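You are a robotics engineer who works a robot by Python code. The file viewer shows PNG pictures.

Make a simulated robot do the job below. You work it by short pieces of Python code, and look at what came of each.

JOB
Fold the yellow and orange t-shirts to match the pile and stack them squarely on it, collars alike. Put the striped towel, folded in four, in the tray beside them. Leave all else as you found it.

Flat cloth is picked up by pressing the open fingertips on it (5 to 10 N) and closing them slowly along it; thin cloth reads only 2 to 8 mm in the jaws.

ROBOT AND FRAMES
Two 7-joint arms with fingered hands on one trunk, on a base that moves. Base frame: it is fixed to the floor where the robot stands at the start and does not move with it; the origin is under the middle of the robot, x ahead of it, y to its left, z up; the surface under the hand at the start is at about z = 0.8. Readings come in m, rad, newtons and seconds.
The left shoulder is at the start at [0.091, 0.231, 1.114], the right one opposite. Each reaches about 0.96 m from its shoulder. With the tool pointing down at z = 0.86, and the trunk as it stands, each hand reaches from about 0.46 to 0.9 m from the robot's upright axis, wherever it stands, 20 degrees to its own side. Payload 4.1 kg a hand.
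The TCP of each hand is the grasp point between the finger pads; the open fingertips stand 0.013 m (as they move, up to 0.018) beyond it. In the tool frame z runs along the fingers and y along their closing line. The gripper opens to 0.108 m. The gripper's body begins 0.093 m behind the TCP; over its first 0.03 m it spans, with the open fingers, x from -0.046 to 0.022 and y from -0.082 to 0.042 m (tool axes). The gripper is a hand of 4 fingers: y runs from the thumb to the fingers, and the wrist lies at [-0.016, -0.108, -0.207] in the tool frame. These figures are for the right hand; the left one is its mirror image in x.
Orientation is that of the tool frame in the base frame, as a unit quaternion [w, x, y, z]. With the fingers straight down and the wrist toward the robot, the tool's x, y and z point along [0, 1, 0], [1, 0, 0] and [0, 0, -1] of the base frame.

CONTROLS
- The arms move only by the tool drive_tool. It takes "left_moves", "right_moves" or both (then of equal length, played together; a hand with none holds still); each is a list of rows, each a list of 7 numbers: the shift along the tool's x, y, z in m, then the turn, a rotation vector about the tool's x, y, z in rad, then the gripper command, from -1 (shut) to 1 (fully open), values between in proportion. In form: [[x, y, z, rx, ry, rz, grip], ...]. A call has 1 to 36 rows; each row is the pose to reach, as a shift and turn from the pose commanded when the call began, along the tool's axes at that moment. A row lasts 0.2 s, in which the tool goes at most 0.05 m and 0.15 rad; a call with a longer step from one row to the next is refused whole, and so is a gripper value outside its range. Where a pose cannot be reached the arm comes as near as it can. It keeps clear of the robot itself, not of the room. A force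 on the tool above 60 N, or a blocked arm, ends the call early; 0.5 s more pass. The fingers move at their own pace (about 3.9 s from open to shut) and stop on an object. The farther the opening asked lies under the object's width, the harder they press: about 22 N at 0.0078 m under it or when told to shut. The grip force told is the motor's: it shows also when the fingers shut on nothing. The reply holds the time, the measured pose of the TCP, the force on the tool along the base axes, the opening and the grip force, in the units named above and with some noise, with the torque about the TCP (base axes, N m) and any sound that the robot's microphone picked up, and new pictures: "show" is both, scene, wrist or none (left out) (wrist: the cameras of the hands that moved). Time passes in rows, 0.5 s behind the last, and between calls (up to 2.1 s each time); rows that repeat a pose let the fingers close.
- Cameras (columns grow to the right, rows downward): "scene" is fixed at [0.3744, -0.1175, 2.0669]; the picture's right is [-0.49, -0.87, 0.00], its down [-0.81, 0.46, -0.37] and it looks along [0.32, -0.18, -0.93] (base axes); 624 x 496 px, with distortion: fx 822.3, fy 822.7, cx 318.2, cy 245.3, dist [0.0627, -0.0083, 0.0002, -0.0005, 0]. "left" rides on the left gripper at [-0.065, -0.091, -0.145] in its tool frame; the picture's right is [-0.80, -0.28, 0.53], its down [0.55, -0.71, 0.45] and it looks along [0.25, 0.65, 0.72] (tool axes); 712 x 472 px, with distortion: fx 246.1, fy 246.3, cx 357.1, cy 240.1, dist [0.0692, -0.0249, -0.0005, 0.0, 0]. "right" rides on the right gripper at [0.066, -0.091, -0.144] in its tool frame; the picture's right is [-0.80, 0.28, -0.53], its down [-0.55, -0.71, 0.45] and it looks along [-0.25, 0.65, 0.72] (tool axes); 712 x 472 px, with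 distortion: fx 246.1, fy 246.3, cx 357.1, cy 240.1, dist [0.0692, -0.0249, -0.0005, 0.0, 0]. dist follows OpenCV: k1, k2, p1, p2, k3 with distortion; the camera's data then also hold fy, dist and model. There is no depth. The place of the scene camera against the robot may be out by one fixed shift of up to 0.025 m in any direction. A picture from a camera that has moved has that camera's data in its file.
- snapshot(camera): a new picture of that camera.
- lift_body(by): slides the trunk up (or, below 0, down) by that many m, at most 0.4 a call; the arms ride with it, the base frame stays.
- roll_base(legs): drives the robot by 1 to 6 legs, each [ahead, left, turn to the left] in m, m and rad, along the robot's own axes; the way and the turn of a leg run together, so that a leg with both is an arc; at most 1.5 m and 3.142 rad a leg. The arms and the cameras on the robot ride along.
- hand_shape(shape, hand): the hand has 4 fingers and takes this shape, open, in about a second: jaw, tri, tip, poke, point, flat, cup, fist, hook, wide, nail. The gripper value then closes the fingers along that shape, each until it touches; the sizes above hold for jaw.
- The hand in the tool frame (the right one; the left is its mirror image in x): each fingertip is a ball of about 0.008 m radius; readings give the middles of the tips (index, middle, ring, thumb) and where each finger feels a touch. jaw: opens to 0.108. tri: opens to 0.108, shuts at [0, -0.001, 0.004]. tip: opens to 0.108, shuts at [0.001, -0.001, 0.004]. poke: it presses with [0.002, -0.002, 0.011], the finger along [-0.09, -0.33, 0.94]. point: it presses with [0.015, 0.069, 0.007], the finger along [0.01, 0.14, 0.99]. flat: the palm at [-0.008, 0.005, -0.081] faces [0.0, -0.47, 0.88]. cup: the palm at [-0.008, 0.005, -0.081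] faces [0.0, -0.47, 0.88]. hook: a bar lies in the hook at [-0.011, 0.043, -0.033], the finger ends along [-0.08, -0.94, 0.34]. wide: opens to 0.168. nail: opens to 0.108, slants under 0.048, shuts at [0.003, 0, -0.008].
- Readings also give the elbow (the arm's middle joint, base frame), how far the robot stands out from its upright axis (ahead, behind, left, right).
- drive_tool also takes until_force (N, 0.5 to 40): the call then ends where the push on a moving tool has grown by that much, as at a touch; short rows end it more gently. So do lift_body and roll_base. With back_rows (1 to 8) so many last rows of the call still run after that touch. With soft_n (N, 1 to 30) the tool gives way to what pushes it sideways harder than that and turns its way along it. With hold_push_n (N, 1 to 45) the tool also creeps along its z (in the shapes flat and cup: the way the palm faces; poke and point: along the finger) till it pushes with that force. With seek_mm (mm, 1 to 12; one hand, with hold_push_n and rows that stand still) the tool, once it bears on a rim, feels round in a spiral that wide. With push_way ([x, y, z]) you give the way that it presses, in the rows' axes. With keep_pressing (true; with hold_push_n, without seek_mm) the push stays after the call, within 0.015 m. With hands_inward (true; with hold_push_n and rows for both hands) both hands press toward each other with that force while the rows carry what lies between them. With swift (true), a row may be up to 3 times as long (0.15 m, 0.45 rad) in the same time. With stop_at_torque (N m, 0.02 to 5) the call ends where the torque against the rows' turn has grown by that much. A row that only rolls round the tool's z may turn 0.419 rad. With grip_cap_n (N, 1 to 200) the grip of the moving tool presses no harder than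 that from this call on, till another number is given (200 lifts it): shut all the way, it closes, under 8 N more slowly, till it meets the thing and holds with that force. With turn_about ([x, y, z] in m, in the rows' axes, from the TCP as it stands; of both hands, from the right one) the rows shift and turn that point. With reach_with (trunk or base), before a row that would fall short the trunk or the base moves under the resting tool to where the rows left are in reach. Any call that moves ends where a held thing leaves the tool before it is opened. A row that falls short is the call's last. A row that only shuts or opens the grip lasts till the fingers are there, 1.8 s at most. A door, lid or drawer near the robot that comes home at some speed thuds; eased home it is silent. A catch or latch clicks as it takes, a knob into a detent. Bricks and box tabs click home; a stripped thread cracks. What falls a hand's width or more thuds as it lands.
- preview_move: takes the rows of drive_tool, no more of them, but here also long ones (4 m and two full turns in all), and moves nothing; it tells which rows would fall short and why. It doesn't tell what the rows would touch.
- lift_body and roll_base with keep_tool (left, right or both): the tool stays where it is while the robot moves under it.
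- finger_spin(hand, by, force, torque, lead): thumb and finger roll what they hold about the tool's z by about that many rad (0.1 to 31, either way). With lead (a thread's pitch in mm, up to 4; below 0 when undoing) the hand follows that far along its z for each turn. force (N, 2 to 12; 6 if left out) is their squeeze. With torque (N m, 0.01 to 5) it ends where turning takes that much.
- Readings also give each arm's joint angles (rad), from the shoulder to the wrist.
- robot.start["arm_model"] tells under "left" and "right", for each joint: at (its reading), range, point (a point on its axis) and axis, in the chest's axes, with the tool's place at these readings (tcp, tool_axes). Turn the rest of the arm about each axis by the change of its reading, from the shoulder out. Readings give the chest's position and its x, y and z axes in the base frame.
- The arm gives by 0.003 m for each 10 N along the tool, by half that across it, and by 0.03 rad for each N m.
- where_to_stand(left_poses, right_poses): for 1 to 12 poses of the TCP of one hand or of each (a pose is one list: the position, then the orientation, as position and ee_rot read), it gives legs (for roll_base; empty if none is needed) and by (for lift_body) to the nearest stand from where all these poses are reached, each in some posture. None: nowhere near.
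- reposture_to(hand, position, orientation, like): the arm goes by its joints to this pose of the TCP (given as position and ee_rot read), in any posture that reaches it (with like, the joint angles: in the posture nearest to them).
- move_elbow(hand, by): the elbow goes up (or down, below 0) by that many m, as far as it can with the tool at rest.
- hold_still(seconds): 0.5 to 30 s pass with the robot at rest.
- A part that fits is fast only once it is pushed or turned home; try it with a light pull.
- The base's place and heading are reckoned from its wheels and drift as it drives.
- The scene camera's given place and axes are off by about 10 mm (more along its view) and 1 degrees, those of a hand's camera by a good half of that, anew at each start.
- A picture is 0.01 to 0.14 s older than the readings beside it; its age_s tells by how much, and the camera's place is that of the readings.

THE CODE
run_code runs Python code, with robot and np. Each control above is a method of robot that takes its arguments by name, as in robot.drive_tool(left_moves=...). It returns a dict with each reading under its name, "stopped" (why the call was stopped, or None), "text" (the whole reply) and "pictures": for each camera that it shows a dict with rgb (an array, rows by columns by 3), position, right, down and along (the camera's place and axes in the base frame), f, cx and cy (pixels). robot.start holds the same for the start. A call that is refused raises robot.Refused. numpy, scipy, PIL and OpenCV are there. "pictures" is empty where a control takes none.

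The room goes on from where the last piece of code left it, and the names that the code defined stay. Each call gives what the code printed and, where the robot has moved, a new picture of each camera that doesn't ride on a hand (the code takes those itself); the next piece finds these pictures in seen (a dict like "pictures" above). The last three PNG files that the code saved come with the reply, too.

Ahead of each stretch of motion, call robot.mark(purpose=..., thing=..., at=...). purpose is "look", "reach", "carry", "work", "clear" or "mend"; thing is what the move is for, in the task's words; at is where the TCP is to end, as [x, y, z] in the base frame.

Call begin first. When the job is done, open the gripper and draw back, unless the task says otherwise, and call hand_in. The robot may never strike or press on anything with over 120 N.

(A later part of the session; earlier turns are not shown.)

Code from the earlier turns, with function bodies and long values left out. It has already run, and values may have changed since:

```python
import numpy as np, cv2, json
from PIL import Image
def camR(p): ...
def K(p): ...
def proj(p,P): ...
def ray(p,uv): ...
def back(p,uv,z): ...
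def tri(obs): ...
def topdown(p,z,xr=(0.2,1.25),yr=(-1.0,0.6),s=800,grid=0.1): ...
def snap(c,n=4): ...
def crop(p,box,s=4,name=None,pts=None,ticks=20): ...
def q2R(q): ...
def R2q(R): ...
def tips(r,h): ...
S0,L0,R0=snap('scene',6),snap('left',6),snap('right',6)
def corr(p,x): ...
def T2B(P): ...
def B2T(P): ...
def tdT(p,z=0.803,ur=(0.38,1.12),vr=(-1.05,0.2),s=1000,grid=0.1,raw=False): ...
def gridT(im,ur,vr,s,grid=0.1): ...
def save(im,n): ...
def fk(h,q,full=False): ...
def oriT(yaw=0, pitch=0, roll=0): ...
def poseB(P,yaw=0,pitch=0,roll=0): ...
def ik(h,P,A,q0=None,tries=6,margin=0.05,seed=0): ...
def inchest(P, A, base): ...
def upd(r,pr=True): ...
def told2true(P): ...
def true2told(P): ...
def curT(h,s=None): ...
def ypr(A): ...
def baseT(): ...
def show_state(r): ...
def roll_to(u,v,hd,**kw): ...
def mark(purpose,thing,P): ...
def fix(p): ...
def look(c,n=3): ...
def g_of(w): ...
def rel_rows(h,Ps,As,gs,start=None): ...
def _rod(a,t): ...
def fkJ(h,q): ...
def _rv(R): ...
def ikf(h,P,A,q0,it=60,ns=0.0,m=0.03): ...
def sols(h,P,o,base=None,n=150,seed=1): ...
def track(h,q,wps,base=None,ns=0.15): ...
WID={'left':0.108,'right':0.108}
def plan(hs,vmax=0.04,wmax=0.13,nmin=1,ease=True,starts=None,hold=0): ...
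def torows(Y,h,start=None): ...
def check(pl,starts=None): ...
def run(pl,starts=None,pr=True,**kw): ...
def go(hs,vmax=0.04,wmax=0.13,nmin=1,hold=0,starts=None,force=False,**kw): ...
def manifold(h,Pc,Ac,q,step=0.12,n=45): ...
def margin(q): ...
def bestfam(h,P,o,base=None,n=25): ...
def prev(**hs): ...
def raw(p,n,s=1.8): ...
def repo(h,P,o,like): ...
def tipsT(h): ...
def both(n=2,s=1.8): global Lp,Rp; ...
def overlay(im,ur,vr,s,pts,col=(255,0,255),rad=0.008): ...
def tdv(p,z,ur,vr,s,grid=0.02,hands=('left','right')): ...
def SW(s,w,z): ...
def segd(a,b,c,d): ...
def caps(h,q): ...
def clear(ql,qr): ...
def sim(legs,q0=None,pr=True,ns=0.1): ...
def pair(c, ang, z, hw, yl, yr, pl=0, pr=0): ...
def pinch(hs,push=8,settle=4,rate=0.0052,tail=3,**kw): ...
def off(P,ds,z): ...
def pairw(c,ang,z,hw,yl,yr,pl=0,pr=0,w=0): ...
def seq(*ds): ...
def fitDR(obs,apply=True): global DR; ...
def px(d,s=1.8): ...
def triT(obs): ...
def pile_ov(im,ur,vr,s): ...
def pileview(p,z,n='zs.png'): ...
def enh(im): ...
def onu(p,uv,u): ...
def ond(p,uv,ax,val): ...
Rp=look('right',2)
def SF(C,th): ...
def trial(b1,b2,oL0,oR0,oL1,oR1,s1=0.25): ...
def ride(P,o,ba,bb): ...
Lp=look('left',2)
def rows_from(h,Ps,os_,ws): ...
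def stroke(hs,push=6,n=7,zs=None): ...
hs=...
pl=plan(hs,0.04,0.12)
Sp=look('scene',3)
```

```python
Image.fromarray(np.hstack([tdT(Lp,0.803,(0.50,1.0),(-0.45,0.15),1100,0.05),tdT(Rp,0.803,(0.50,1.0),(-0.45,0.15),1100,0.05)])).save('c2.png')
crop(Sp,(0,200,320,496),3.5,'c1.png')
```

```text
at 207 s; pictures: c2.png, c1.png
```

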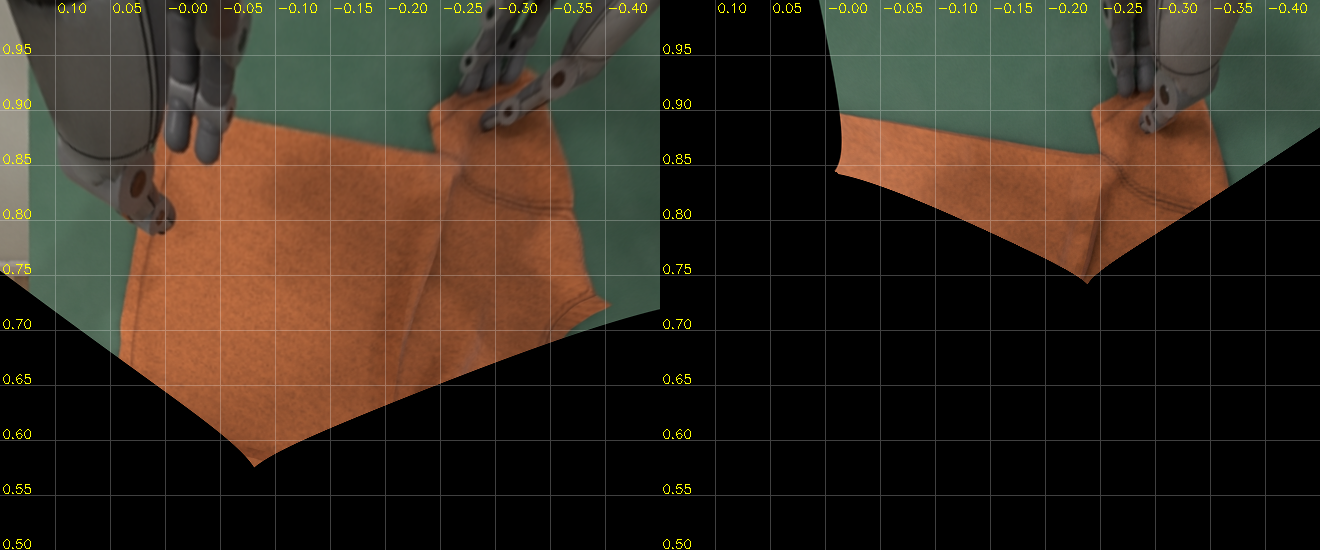

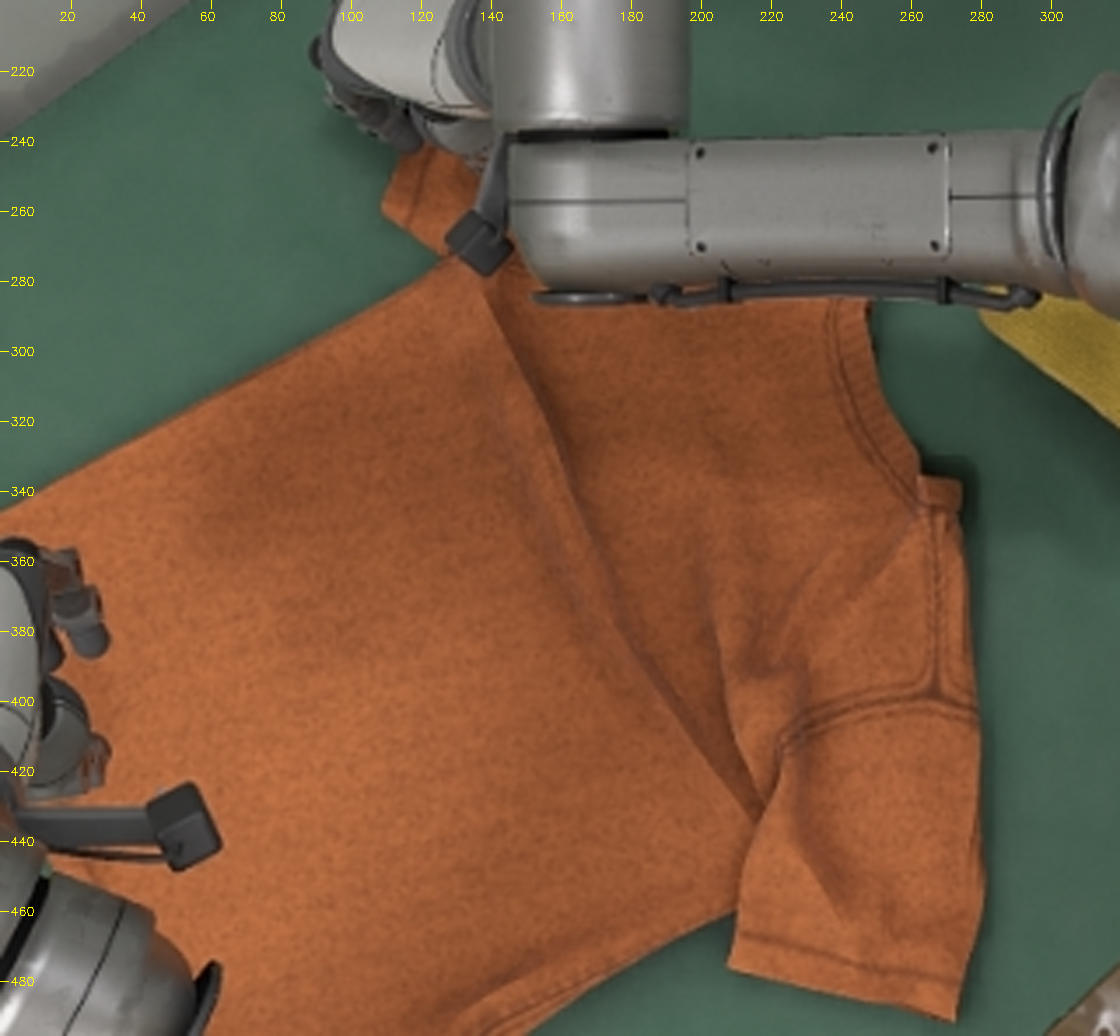

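```python
F=SF((0.660,-0.364),79.6); CH=-10.4
def sw(P): 
    o=F(0,0,0); a=F(1,0,0)-o; c=F(0,1,0)-o; d=np.array(P,float)[:2]-o[:2]; return np.round([d@a[:2],d@c[:2]],4)
r=go({'left':[(F(0.370,0.122,0.865),(CH-3,0,0),0.024),(F(0.370,0.139,0.831),(CH,0,0),0.024)]},vmax=0.028)
both(2)
a=tdv(Lp,0.803,(0.79,0.97),(-0.13,0.05),3000); b=tdv(Rp,0.803,(0.81,0.99),(-0.38,-0.20),3000)
save(np.hstack([a[:540,:540],b[:540,:540]]),'z2.png'); print(sw(curT('left')[0]),sw(curT('right')[0]))
```

```text
preview 6 rows: ['every row is in reach']
t 208.9 stopped: None | base [ 0.082 -0.13  -9.358  1.199]
 left  P [ 0.8636 -0.0258  0.8305] ypr [-10.4  -0.2   0.2] F [-0.2  1.1  0.8] w 0.0254 gf 0.0 q [ 0.75  0.66 -0.78  1.56  0.51 -1.22  0.85] elb [0.5  0.23 1.  ]
 right P [ 0.9005 -0.2849  0.8136] ypr [19.  -0.2  0.1] F [-1.  -2.   5.9] w 0.0208 gf 0.1 q [ 1.37  0.39 -1.68  0.98  1.27 -0.54  0.64] elb [ 0.5  -0.46  1.14]
  > left joints allow a turn about the tool's z of: [1.745, -1.92]
[0.3694 0.1392] [0.1213 0.2223]
at 209 s; pictures: scene, zl.png, zr.png, z2.png
```

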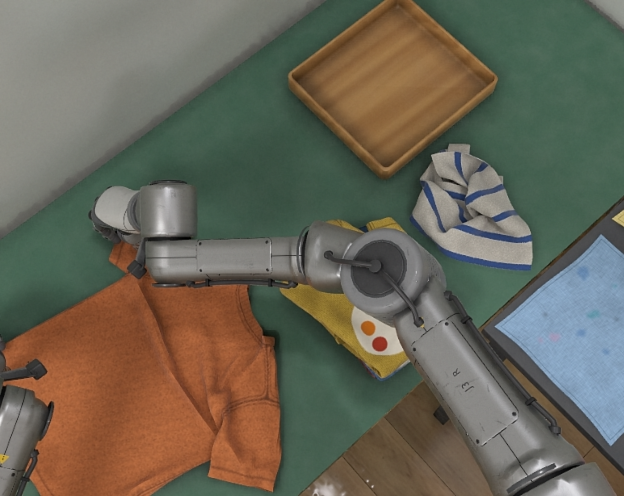

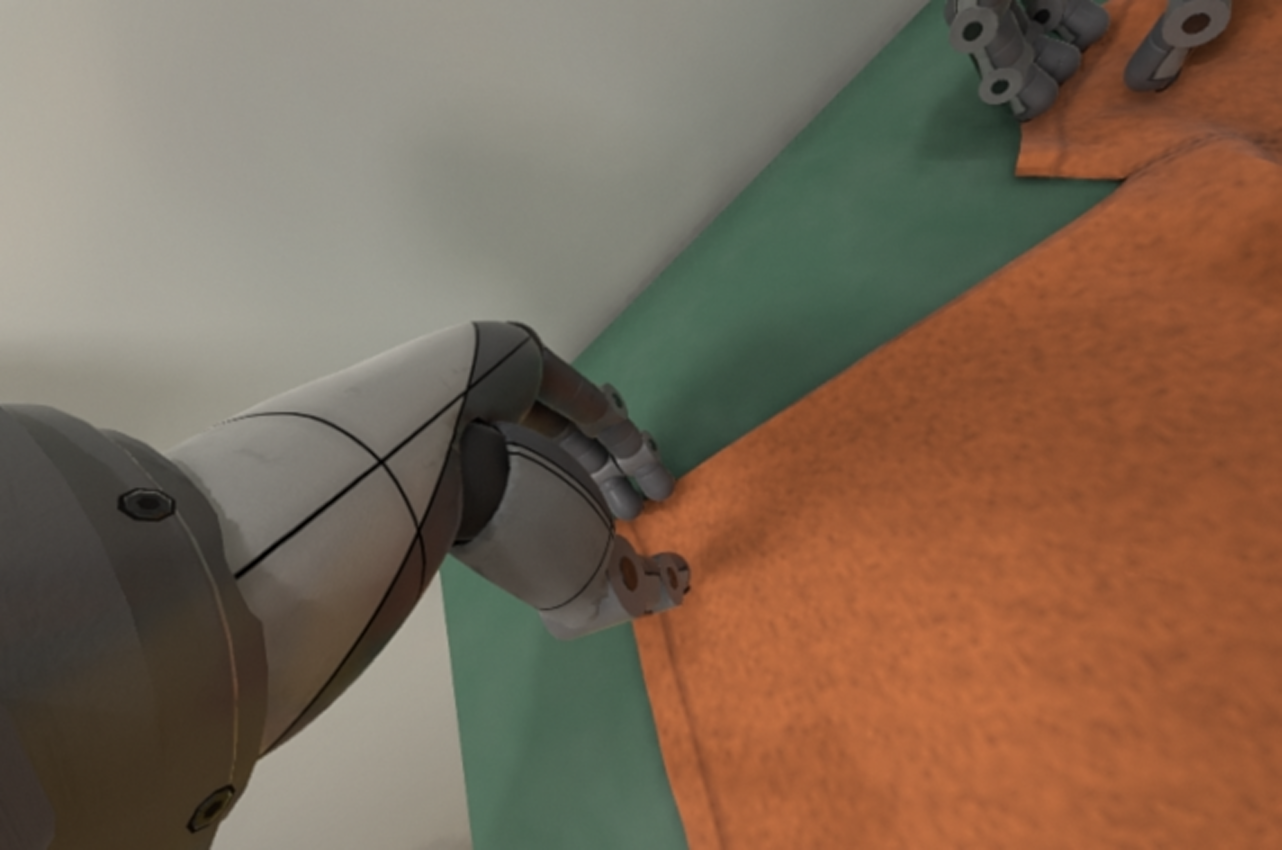

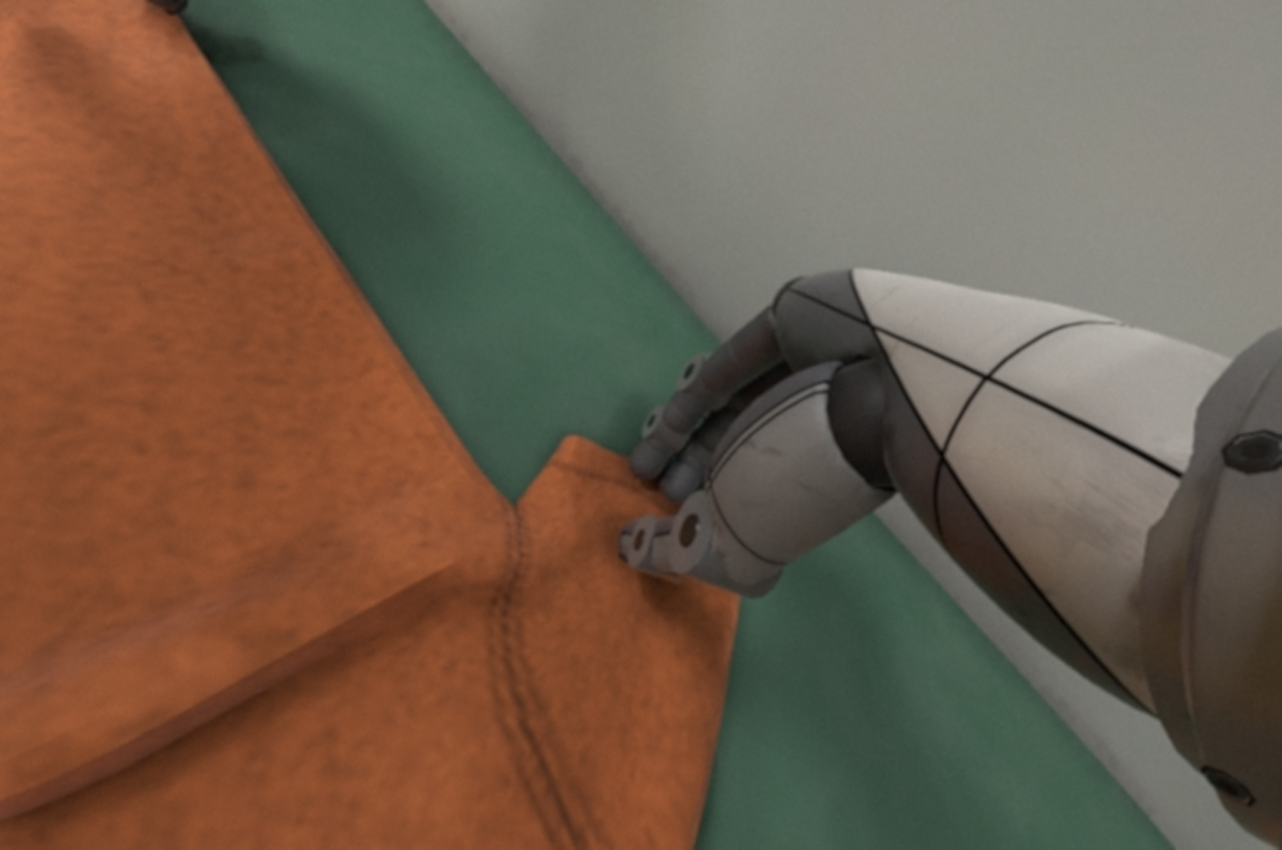

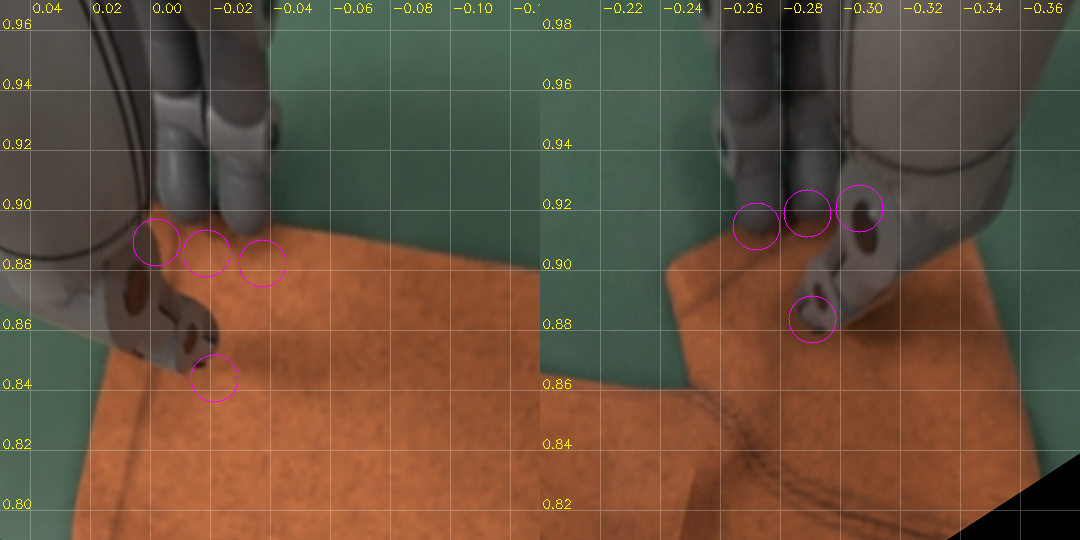

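```python
mark('work','orange t-shirt',F(0.12,0.214,0.814))
cv=F(0,1,0)-F(0,0,0)
r=pinch({'left':(cv*0.004+[0,0,-0.0165],-1),'right':(0.0,-1)},settle=3)
both(2); print(sw(curT('left')[0]),sw(curT('right')[0]))
```

```text
t 212.2 stopped: None | base [ 0.082 -0.13  -9.358  1.199]
 left  P [ 0.8584 -0.0257  0.8138] ypr [-10.4   0.4   0.1] F [-0.2  0.9  8.8] w 0.0066 gf 21.5 q [ 0.72  0.65 -0.78  1.55  0.48 -1.18  0.85] elb [0.49 0.23 0.99]
 right P [ 0.891  -0.288   0.8128] ypr [19.1  0.2  0.3] F [-0.3 -0.3  9. ] w 0.0036 gf 21.6 q [ 1.36  0.42 -1.69  1.05  1.2  -0.54  0.71] elb [ 0.5  -0.47  1.14]
  > left_mean force: [0.56, 0.49, 8.8]
  > right_mean force: [-0.07, -0.4, 7.8]
  > left joints allow a turn about the tool's z of: [1.745, -1.92]
  > right joints allow a turn about the tool's z of: [1.222, 0.0]
[0.3686 0.1341] [0.1165 0.2135]
at 212 s; pictures: scene, zl.png, zr.png
```

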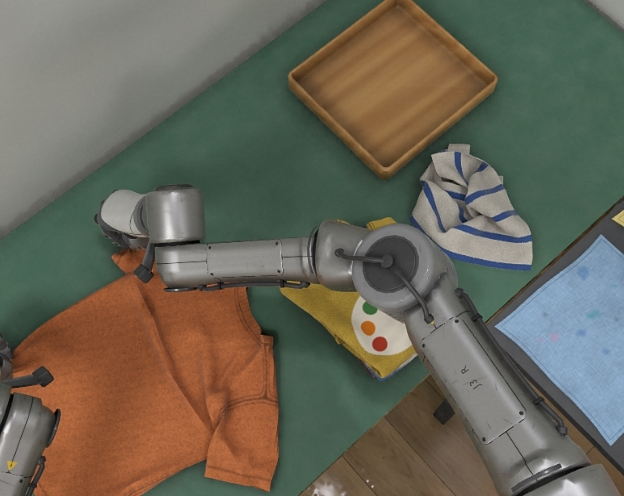

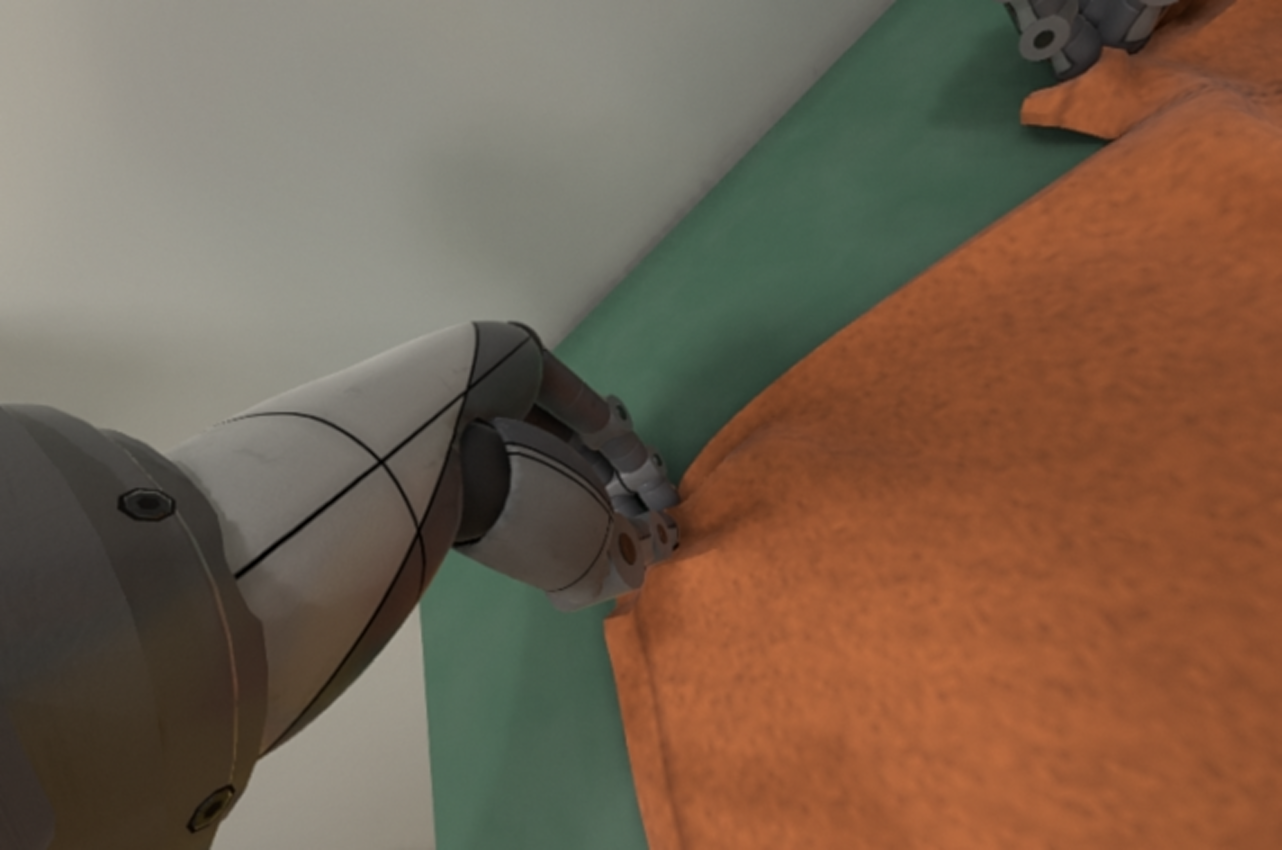

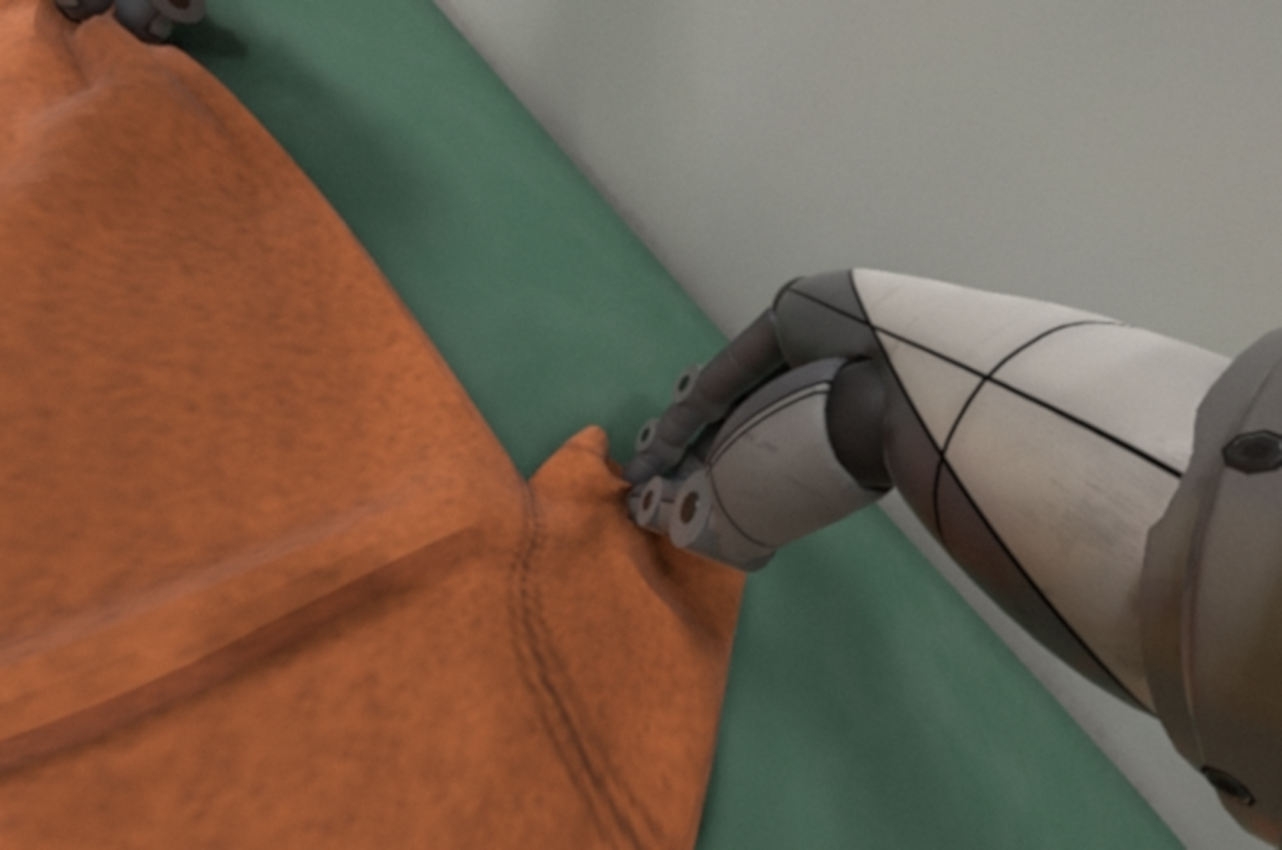

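```python
mark('work','orange t-shirt',F(0.115,-0.026,0.834))
hs={'left':[(F(0.374,0.118,0.840),(CH,5,0),0),(F(0.380,0.088,0.864),(CH,14,0),0),(F(0.382,0.066,0.853),(CH,20,0),0),(F(0.382,0.060,0.832),(CH,22,0),0)],
    'right':[(F(0.116,0.172,0.866),(14,5,0),0),(F(0.115,0.095,0.918),(3,14,0),0),(F(0.115,0.02,0.888),(-7,20,0),0),(F(0.115,-0.014,0.840),(-11,22,0),0)]}
r=go(hs,vmax=0.024)
both(2); Sp=look('scene',3)
def ovF(im,ur,vr,s,ws=(-0.0885,0,0.0885),off=0,ss=(0,0.44),col=(255,0,255)):
    for w in ws:
        pts=np.array([F(x,w+off,0)[:2] for x in ss]); pts=np.c_[(vr[1]-pts[:,1])*s,(ur[1]-pts[:,0])*s].astype(np.int32); cv2.polylines(im,[pts],False,col,1)
    return im
def sview(p,z=0.806,off=0,ur=(0.44,0.92),vr=(-0.42,0.12),s=2000): return ovF(tdT(p,z,ur,vr,s,0.05),ur,vr,s,off=off)
save(sview(Sp,off=0.004),'c1.png')
```

```text
preview 14 rows: ['every row is in reach']
t 216.2 stopped: None | base [ 0.082 -0.13  -9.358  1.199]
 left  P [0.7872 0.0016 0.8274] ypr [-10.5  21.2  -0.1] F [-0.4  0.9  0.1] w 0.0 gf 21.7 q [ 0.37  0.72 -0.71  1.9  -0.05 -1.02  1.06] elb [0.38 0.3  0.93]
 right P [ 0.666  -0.2497  0.8369] ypr [-10.5  21.6  -0.3] F [ 1.  -0.7  0.6] w 0.0 gf 22.2 q [ 1.04  0.59 -1.66  2.02 -0.04 -1.59  1.92] elb [ 0.43 -0.56  1.05]
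  > left joints allow a turn about the tool's z of: [1.222, -2.443]
  > right joints allow a turn about the tool's z of: [1.047, -4.189]
at 217 s; pictures: scene, zl.png, zr.png, c1.png
```

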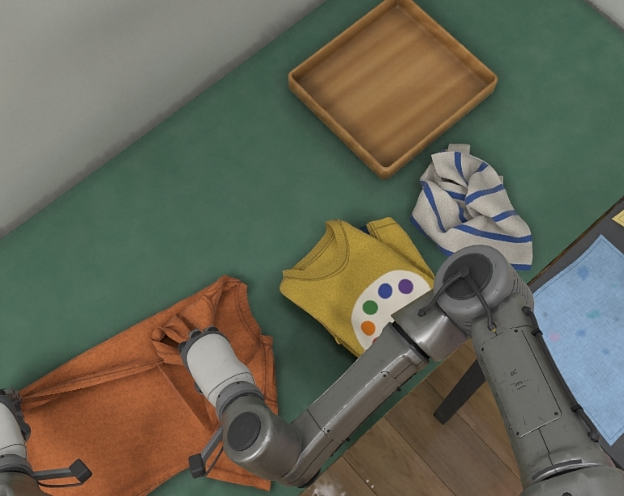

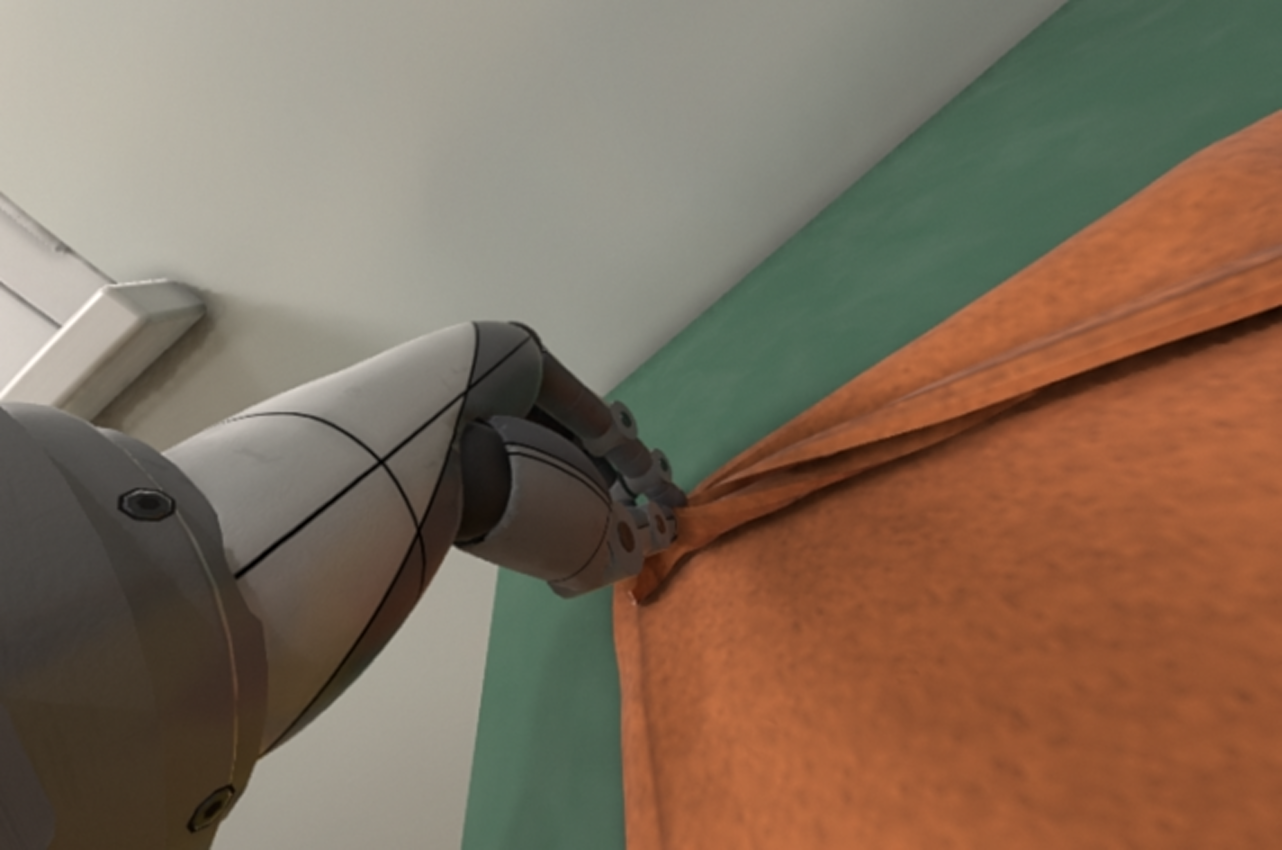

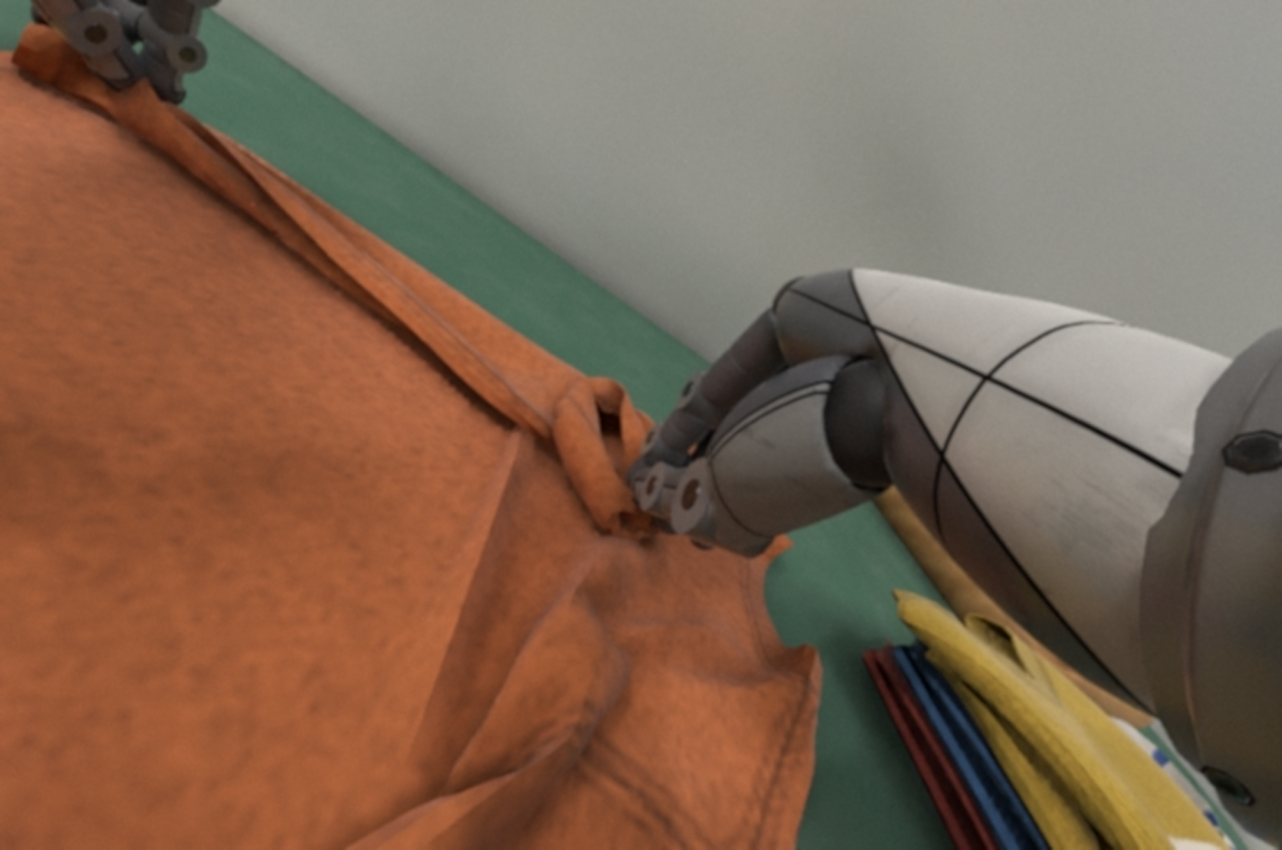

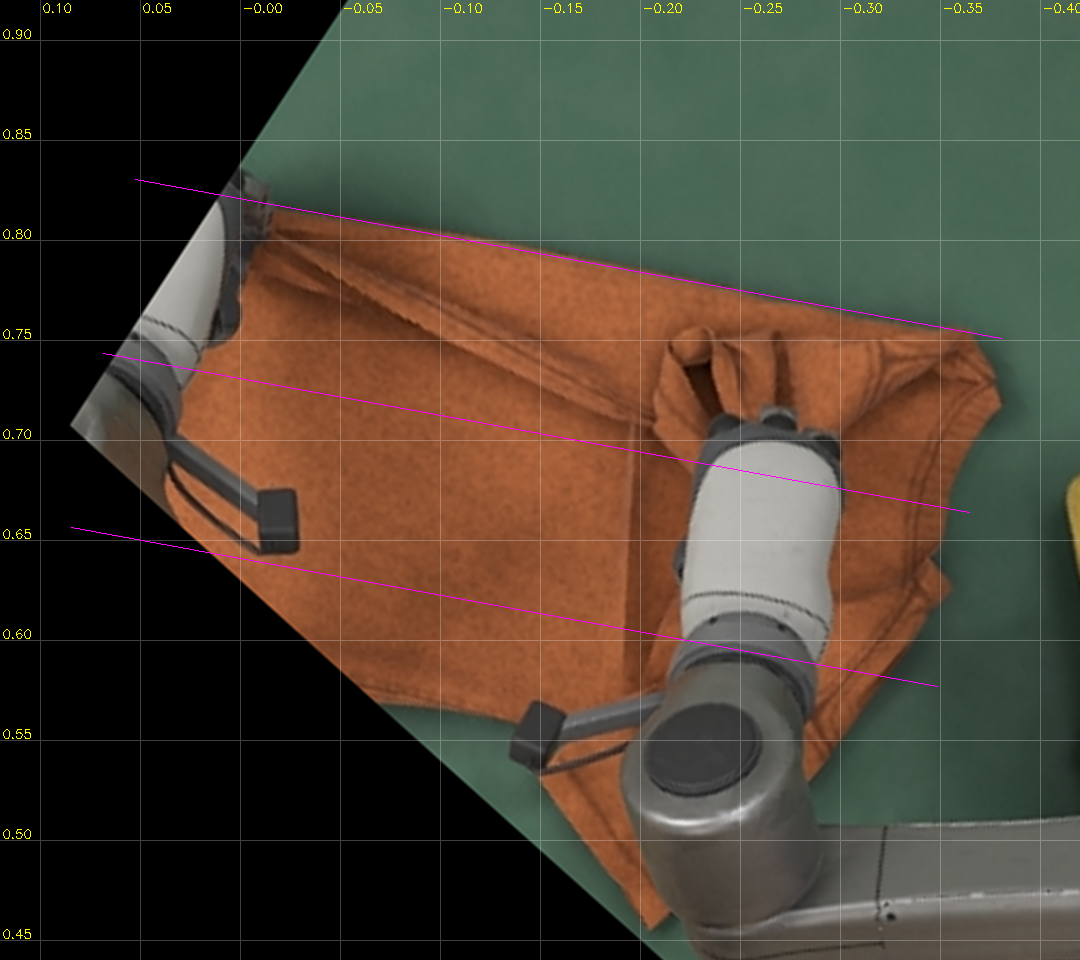

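```python
mark('clear','orange t-shirt',F(0.13,0.05,0.88))
hs={'left':[(F(0.382,0.054,0.830),(CH,10,0),0.016),(F(0.382,0.052,0.842),(CH,2,0),0.026),(F(0.378,0.066,0.862),(CH,-3,0),0.026),(F(0.372,0.09,0.868),(CH,-6,0),0.026)],
    'right':[(F(0.115,-0.024,0.836),(-11,10,0),0.016),(F(0.115,-0.028,0.850),(-11,2,0),0.026),(F(0.12,0.0,0.885),(-11,-3,0),0.03),(F(0.125,0.055,0.895),(-11,-6,0),0.03)]}
r=go(hs,vmax=0.025)
both(2); Sp=look('scene',3); save(sview(Sp,off=0.004),'c1.png')
```

```text
preview 10 rows: ['every row is in reach']
t 219.2 stopped: None | base [ 0.082 -0.13  -9.358  1.199]
 left  P [ 0.8153 -0.0141  0.8689] ypr [-10.1  -5.5  -0.2] F [ 0.1 -0.4 -0.5] w 0.0244 gf 0.0 q [ 0.74  0.73 -0.73  1.76  0.63 -1.42  0.87] elb [0.49 0.26 1.01]
 right P [ 0.7366 -0.2508  0.8953] ypr [-11.   -5.7   0.2] F [-0.1 -0.7  0.1] w 0.029 gf 0.0 q [ 1.24  0.6  -1.36  1.81  0.77 -1.42  1.56] elb [ 0.47 -0.54  1.13]
  > left joints allow a turn about the tool's z of: [2.094, -1.047]
  > right joints allow a turn about the tool's z of: [2.094, -2.618]
at 219 s; pictures: scene, zl.png, zr.png, c1.png
```

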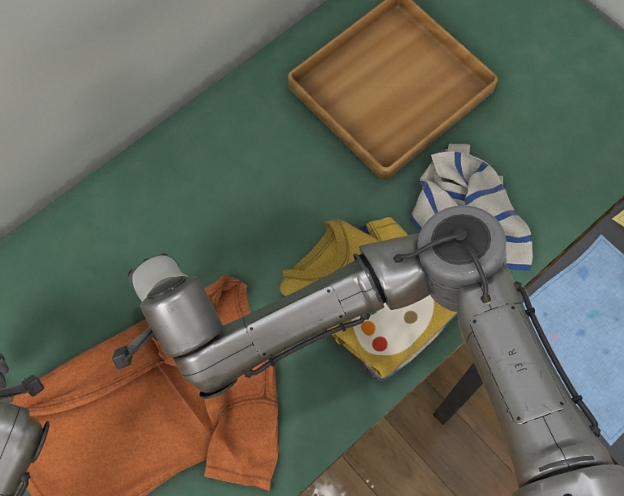

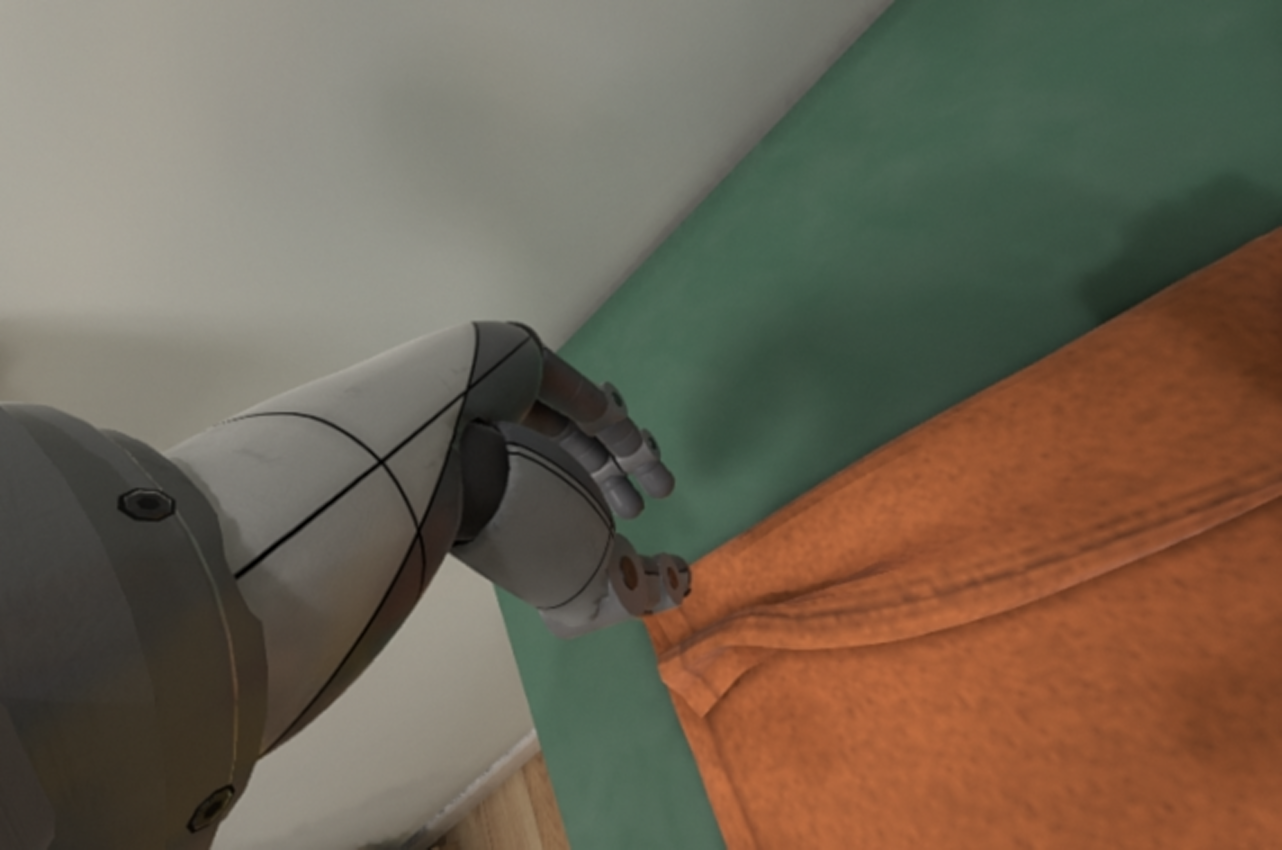

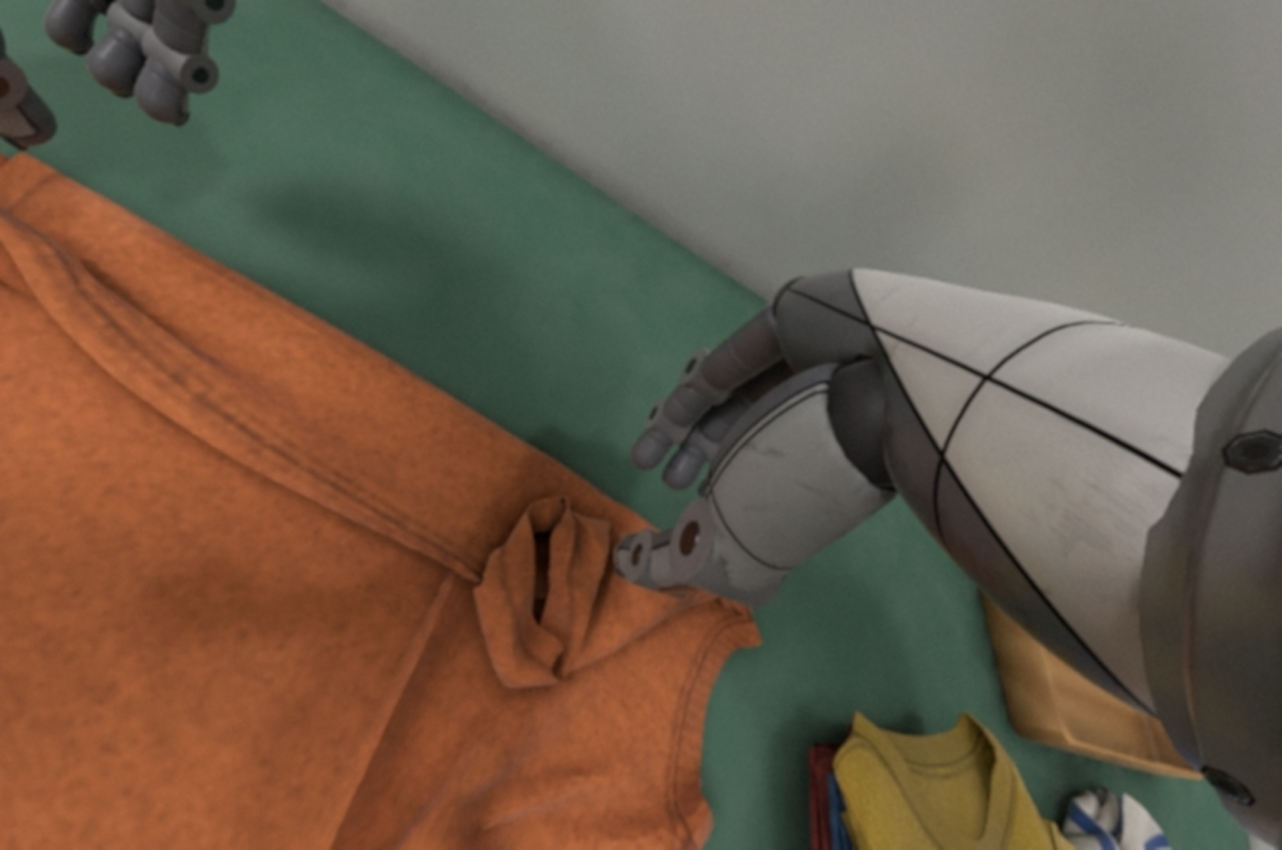

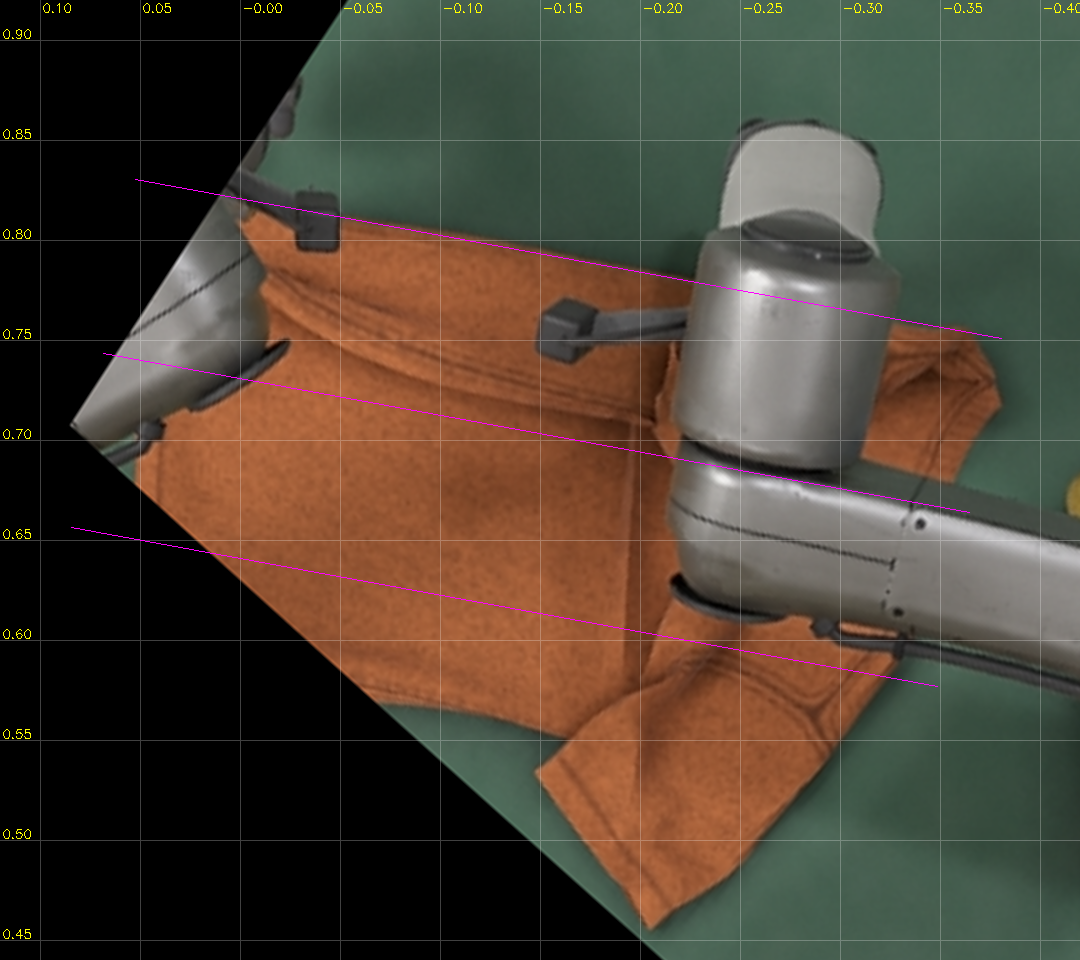

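```python
Rp=look('right',5); Lp=look('left',4)
crop(Rp,(230,240,450,420),5,'c1.png')
save(np.hstack([tdv(Rp,0.818,(0.60,0.82),(-0.39,-0.17),3000)[:660,:660],tdv(Lp,0.81,(0.66,0.88),(-0.15,0.07),3000)[:660,:660]]),'z2.png')
```

```text
at 219 s; pictures: c1.png, z2.png
```

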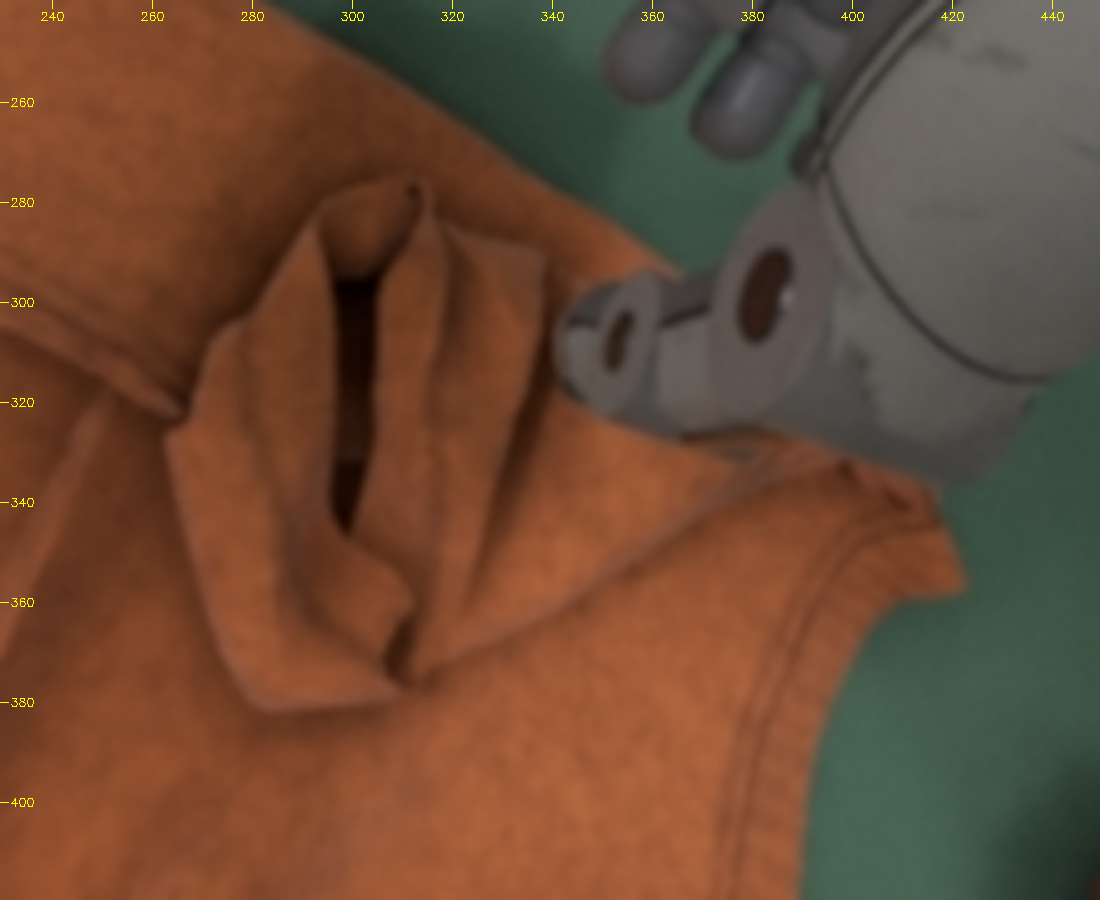

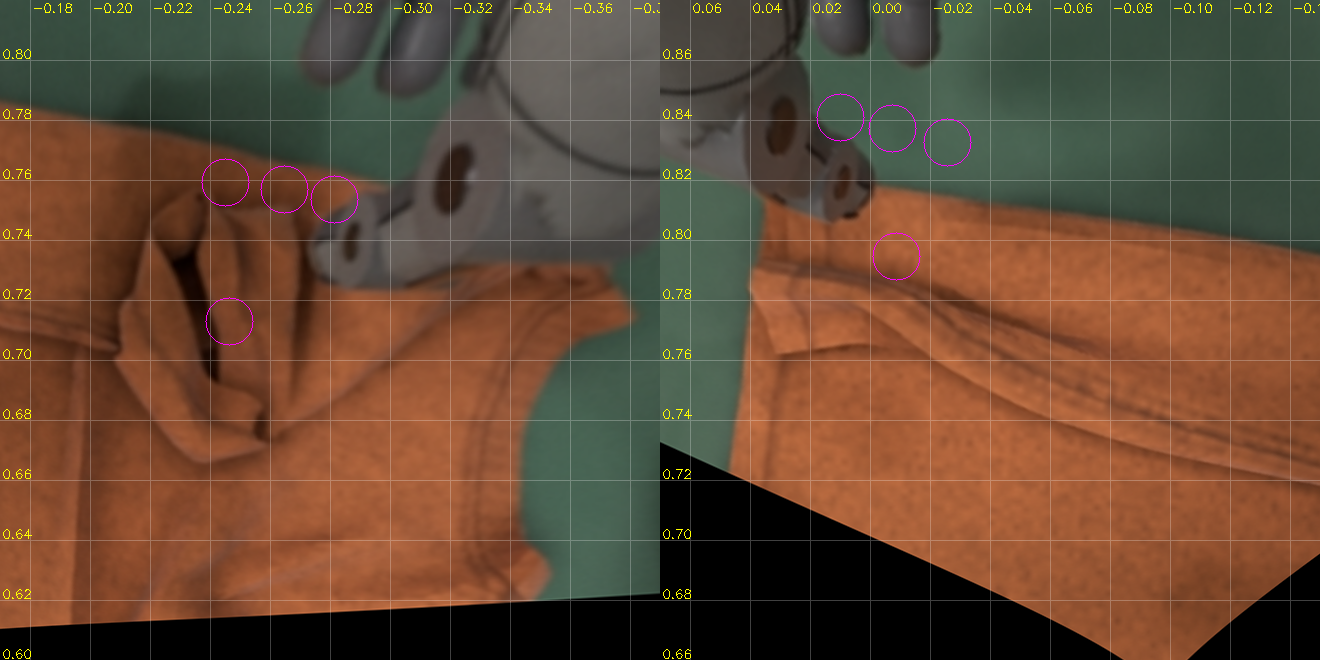

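```python
mark('work','orange t-shirt',F(0.135,-0.05,0.83))
def th(s,w,zb,p=12,op=0.026,yaw=None):
    y=op/2+0.008; pr=np.radians(p)
    return (F(s,w+y*np.cos(pr)-0.002*np.sin(pr),zb+0.008+y*np.sin(pr)+0.002*np.cos(pr)),(CH if yaw is None else yaw,p,0),op)
hs={'left':[th(0.396,0.084,0.826),th(0.397,0.073,0.8125),th(0.397,0.04,0.8135),th(0.397,0.008,0.8115),th(0.397,0.0,0.812),th(0.39,-0.03,0.86,4)],
    'right':[th(0.135,0.094,0.835),th(0.135,0.079,0.8175),th(0.135,0.02,0.822),th(0.135,-0.04,0.821),th(0.135,-0.066,0.819),th(0.135,-0.075,0.87,4)]}
r=go(hs,vmax=0.02)
both(3); Sp=look('scene',3); save(sview(Sp,off=0.004),'c1.png')
```

```text
preview 17 rows: ['every row is in reach']
t 223.0 stopped: None | base [ 0.082 -0.13  -9.358  1.198]
 left  P [0.7212 0.0216 0.8709] ypr [-10.3   3.8   0.2] F [-0.4  0.6 -0.3] w 0.0244 gf 0.1 q [ 0.46  0.86 -0.68  2.17  0.38 -1.42  1.  ] elb [0.41 0.33 0.98]
 right P [ 0.6311 -0.2207  0.8819] ypr [-10.5   3.8  -0.2] F [-0.8 -0.1  2.1] w 0.0257 gf 0.1 q [ 1.1   0.58 -1.44  2.16  0.42 -1.69  1.79] elb [ 0.44 -0.55  1.07]
  > left joints allow a turn about the tool's z of: [4.189, -0.873]
  > right joints allow a turn about the tool's z of: [1.047, -1.571]
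at 223 s; pictures: scene, zl.png, zr.png, c1.png
```

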